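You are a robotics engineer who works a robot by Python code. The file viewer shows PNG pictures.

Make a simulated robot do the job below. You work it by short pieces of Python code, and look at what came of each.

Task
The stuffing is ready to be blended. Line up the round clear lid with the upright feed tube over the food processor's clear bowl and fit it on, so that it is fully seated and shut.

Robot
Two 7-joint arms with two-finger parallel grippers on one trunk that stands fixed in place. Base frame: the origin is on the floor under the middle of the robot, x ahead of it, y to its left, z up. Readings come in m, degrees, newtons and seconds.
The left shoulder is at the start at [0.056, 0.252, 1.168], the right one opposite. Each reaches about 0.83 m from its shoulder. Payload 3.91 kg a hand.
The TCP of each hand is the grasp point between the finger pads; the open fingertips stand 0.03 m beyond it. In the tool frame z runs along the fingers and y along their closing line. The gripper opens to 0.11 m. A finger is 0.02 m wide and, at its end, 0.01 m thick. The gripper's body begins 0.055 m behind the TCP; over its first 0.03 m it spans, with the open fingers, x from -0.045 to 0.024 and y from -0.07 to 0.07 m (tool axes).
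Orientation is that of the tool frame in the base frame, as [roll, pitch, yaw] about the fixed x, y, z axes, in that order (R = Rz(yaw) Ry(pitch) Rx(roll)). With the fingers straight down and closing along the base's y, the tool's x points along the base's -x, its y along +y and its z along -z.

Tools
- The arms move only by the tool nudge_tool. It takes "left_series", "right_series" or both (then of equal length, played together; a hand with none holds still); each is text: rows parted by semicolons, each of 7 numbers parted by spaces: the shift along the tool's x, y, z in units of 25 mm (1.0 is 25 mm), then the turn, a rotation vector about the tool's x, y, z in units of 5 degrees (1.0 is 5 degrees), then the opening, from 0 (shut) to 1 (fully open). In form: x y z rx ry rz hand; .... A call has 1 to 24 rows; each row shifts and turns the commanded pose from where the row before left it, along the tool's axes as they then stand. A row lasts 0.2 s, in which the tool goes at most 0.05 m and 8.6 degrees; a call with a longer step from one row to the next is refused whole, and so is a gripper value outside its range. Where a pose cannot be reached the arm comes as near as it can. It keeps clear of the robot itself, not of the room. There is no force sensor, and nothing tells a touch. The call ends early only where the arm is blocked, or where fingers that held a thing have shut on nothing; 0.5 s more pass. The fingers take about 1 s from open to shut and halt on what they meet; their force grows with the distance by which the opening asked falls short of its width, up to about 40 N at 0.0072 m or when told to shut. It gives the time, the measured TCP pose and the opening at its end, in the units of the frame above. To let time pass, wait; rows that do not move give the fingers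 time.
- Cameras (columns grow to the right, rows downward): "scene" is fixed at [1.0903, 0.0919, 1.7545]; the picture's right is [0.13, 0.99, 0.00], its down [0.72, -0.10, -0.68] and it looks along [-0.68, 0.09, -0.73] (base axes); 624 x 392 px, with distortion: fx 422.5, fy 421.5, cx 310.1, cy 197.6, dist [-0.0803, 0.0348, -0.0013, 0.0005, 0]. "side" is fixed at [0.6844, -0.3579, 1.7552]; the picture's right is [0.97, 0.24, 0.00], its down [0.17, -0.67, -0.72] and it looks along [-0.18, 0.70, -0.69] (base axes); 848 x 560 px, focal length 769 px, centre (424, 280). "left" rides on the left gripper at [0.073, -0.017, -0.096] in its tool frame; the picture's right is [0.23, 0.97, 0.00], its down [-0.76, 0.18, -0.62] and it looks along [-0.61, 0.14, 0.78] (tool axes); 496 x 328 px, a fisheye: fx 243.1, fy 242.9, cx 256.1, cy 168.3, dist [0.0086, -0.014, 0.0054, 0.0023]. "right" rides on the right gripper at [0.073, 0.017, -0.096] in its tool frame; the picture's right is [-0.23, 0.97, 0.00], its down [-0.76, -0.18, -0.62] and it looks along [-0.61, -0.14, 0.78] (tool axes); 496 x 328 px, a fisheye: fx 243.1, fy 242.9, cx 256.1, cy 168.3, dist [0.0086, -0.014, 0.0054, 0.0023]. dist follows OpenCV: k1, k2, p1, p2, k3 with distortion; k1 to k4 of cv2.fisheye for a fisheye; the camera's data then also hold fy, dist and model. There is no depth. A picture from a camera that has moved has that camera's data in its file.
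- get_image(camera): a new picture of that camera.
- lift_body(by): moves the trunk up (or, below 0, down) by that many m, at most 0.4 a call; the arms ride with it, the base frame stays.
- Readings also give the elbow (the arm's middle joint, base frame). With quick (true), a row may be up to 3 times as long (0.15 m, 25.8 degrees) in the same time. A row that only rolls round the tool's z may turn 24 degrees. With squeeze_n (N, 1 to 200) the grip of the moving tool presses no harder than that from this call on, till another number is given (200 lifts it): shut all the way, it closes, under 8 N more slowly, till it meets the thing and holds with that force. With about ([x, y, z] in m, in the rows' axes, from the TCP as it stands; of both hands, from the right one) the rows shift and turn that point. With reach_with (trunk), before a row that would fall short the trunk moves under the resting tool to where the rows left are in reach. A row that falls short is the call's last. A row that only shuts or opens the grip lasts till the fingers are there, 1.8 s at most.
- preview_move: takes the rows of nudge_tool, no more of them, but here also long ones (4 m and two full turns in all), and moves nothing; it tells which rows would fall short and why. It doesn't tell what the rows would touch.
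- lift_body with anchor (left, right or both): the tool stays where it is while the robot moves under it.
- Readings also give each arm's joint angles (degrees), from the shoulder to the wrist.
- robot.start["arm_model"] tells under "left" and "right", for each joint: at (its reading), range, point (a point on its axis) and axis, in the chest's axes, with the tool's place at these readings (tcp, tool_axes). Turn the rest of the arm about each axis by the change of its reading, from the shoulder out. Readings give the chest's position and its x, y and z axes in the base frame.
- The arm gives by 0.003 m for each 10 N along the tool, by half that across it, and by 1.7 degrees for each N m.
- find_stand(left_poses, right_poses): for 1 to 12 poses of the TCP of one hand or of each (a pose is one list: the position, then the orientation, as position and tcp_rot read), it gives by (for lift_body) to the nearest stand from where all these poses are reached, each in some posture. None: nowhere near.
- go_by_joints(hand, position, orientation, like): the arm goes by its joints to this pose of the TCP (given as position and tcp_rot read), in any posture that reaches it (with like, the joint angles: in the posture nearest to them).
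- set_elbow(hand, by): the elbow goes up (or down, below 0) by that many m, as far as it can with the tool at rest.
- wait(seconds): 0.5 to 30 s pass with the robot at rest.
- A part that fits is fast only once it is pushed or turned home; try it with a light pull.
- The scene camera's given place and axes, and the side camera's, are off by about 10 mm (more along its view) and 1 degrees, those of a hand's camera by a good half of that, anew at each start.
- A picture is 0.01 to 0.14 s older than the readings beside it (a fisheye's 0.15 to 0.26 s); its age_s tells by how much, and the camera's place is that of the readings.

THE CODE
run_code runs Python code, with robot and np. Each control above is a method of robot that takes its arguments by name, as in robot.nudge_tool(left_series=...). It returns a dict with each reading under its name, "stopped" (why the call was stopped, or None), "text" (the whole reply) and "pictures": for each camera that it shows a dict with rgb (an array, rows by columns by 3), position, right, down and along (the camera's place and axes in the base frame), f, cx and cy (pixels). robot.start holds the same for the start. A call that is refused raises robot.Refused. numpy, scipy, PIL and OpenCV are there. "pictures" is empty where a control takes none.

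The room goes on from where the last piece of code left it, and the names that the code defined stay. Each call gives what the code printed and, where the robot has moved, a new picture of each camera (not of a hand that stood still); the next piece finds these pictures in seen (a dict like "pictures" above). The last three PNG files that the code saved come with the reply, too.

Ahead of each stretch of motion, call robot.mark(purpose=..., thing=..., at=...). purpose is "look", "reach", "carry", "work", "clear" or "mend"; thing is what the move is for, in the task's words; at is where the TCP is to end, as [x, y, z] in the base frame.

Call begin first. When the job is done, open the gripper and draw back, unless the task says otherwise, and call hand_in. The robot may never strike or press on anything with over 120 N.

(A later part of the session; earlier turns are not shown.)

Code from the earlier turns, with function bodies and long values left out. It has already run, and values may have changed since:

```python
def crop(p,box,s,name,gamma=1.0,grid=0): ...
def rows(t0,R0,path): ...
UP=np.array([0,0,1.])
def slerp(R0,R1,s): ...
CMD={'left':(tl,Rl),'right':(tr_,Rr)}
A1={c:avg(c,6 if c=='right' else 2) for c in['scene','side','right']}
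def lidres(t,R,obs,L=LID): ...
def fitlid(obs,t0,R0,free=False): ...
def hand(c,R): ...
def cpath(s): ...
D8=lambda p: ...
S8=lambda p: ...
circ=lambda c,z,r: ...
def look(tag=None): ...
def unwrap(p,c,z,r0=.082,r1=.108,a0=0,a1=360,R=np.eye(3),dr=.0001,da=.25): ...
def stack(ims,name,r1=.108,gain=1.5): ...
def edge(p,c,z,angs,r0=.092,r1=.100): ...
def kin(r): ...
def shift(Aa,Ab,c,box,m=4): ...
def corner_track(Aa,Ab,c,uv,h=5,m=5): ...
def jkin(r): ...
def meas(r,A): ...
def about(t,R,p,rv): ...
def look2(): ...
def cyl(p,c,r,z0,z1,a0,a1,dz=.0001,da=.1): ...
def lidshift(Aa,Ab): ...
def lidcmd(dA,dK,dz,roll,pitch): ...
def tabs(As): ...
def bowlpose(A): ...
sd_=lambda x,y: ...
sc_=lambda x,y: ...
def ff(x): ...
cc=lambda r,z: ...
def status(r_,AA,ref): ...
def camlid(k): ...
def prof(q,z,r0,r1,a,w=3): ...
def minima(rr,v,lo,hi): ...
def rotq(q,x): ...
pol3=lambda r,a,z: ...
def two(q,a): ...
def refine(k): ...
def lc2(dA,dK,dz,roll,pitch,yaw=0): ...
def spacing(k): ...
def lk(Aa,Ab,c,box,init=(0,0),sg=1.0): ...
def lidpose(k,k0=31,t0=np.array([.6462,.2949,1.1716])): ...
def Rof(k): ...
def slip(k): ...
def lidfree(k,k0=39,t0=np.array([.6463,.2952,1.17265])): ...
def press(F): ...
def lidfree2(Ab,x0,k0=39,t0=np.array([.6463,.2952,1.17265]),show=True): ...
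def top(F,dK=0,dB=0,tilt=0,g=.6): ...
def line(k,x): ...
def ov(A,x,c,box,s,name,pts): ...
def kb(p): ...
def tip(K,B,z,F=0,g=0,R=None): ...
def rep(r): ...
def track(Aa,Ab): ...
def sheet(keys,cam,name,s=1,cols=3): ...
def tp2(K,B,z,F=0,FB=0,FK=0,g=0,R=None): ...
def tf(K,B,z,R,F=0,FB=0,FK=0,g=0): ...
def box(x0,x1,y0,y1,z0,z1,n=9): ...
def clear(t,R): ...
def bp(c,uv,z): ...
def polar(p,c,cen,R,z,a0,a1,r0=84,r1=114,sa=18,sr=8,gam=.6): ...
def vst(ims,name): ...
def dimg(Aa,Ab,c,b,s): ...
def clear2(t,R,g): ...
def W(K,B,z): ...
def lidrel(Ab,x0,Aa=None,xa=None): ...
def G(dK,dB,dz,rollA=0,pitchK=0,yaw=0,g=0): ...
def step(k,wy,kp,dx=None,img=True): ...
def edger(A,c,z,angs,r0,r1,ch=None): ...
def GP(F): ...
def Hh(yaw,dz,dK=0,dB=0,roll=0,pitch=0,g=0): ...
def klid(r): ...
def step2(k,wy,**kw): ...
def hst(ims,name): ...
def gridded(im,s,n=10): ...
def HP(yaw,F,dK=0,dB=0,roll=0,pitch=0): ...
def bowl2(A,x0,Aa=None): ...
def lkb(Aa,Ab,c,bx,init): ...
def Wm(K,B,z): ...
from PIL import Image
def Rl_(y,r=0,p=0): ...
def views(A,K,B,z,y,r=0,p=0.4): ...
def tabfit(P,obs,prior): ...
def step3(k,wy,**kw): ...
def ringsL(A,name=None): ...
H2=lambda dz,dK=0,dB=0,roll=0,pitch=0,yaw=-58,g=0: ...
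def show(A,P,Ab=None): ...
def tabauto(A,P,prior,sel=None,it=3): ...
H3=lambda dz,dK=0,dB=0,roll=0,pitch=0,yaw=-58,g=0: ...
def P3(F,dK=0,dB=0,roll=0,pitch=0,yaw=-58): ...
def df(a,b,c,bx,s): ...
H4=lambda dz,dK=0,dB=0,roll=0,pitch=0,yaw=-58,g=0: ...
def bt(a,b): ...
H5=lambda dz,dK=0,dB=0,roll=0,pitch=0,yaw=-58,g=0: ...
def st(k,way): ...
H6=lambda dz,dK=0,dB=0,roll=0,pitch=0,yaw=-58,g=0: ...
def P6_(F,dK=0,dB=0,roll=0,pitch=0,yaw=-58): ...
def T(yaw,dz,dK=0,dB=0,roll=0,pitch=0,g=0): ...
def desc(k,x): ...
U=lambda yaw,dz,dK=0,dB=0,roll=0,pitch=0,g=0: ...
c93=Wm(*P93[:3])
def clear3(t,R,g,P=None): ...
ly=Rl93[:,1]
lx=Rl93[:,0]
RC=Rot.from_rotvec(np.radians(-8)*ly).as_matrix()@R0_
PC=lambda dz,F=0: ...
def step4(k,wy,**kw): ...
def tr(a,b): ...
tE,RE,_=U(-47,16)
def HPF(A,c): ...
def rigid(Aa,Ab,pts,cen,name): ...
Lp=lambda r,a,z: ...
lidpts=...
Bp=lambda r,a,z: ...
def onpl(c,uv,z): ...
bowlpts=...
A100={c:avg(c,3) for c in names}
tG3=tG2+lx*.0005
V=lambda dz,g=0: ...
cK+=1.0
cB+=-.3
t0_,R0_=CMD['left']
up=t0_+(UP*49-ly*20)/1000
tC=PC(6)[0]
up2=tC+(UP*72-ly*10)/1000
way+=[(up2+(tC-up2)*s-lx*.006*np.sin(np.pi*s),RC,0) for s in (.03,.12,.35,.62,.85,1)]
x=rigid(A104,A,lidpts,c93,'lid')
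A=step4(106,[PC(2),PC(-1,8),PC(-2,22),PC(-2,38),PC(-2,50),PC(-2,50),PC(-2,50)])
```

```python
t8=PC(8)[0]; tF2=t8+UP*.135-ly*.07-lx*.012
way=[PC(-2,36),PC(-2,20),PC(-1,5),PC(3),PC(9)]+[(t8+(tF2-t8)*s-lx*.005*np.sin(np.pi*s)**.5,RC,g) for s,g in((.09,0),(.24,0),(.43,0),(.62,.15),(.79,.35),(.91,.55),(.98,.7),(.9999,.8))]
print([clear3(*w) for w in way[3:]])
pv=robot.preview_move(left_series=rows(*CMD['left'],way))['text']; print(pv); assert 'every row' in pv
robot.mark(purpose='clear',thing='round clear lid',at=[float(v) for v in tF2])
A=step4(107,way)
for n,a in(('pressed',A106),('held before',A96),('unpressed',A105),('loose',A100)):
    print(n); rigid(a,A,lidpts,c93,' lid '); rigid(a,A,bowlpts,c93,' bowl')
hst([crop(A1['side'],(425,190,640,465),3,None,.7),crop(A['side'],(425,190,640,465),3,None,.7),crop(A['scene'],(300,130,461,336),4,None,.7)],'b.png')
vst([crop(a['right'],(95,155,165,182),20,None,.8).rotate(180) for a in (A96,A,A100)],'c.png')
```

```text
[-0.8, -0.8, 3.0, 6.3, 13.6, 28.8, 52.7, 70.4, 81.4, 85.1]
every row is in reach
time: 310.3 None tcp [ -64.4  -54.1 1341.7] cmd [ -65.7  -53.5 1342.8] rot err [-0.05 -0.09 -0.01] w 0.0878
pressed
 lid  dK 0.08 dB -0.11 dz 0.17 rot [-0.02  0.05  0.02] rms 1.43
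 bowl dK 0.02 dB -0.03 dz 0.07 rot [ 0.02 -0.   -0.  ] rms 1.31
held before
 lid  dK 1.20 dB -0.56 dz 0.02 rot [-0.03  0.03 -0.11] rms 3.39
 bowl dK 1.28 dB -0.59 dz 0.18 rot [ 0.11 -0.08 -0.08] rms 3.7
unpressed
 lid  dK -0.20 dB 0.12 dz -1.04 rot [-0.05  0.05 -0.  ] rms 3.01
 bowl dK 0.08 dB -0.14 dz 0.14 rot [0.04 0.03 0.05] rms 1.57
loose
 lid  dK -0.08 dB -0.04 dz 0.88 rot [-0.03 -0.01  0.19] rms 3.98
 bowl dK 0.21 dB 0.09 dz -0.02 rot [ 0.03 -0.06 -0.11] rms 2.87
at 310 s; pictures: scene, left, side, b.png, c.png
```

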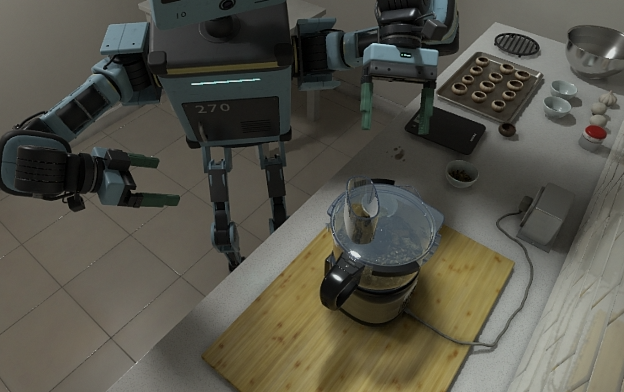

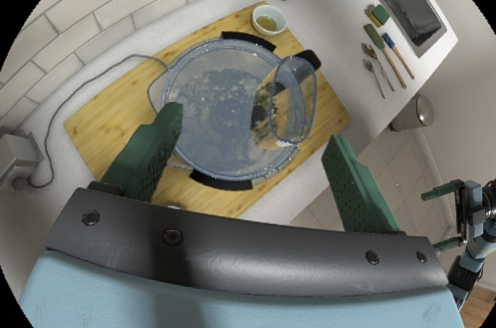

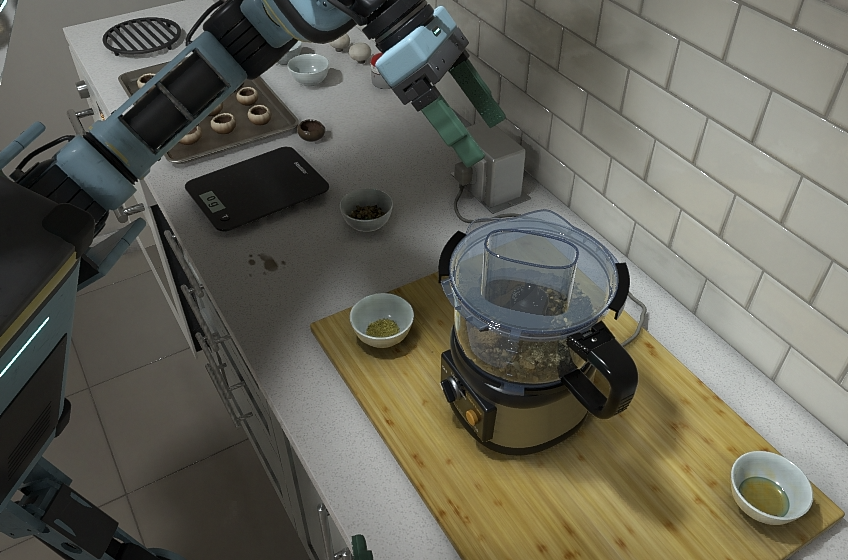

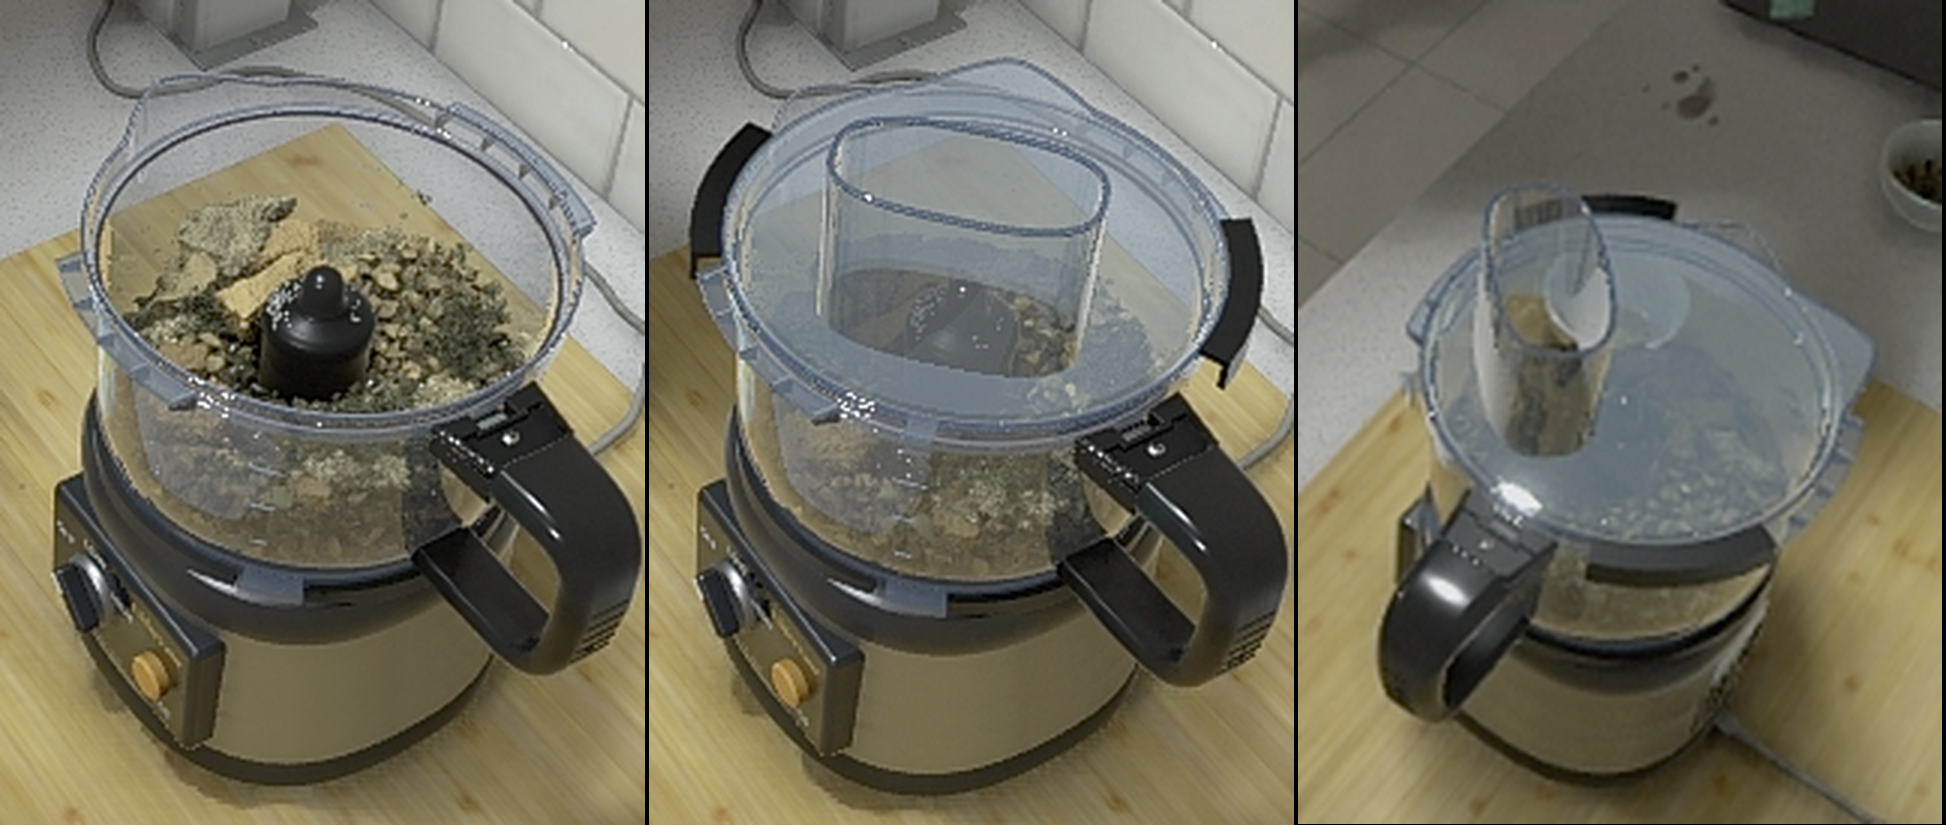

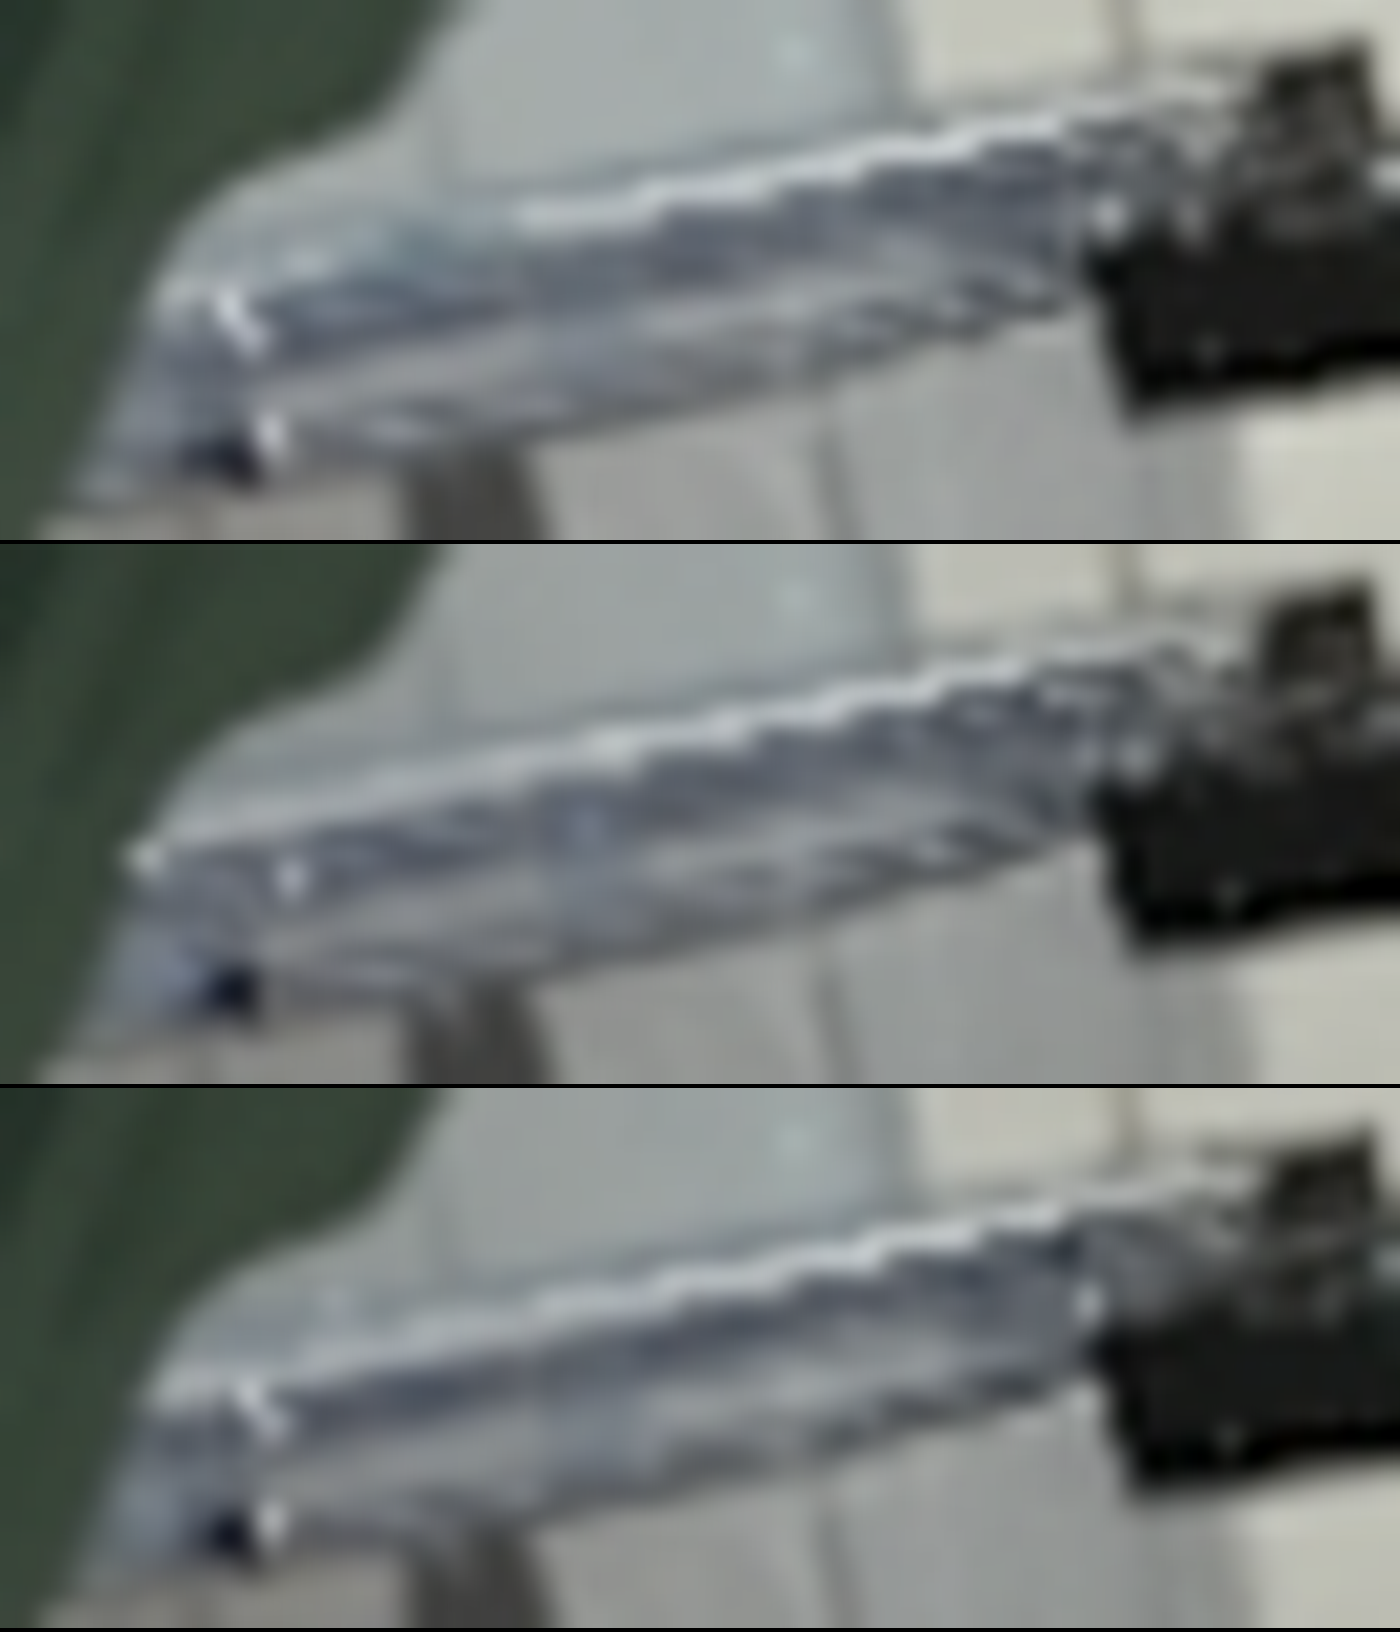

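```python
hst([Image.fromarray(a['side']['rgb']) for a in (A1,A107)],'a.png')
hst([Image.fromarray(a['scene']['rgb']).resize((936,588),Image.LANCZOS) for a in (A1,A107)],'b.png')
```

```text
at 310 s; pictures: a.png, b.png
```

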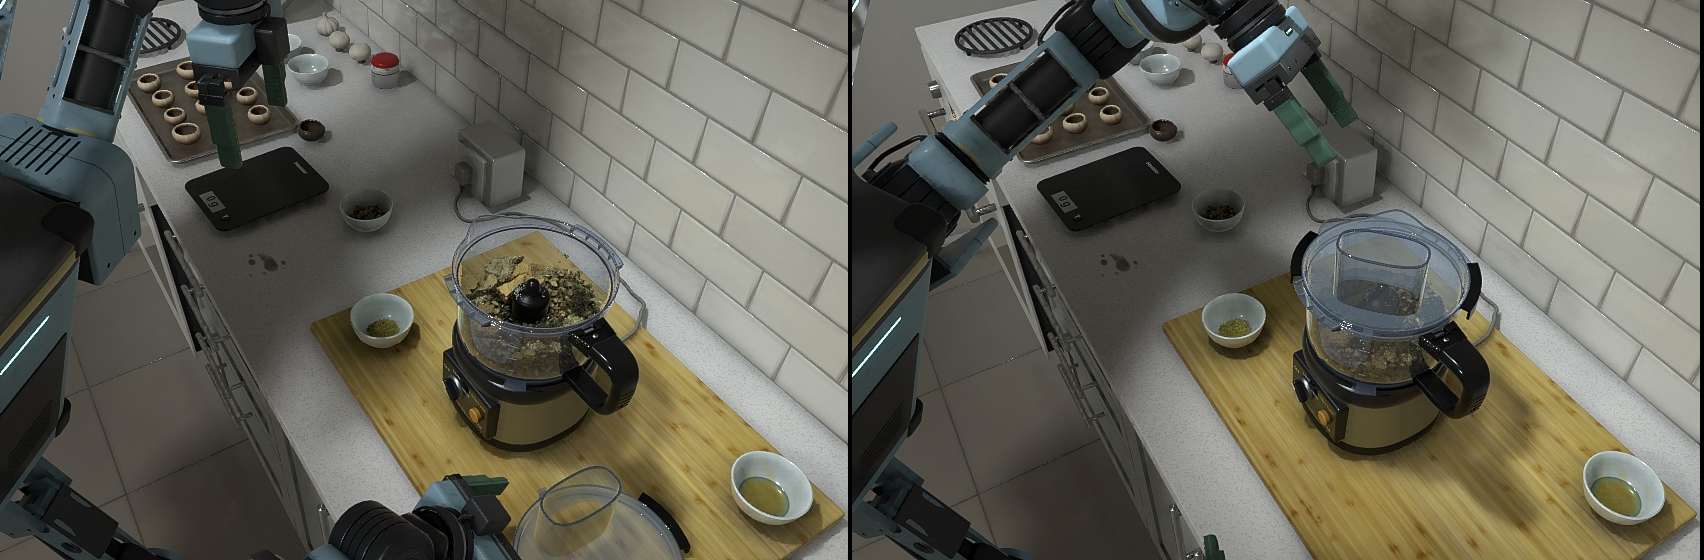

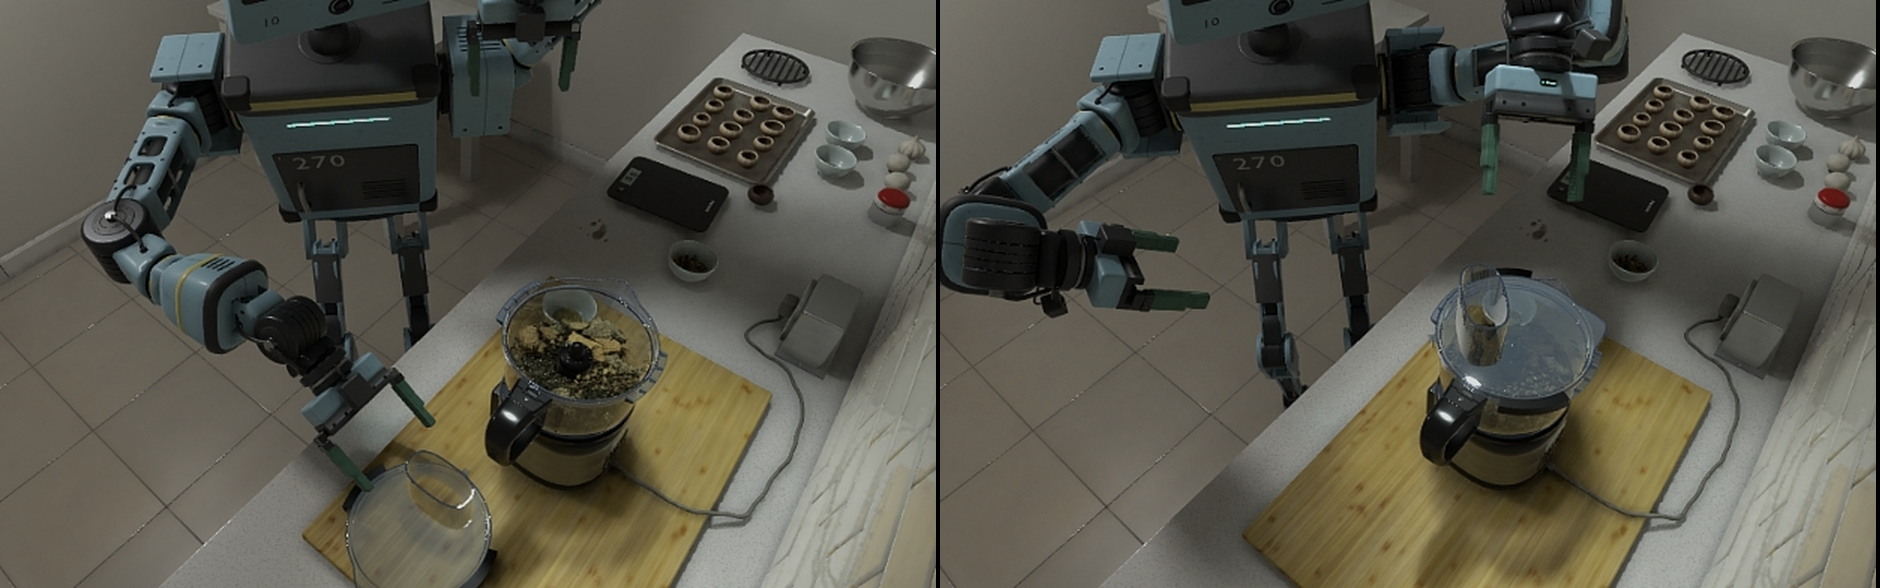

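Request:
hand_in()

```text
Handed in.
```

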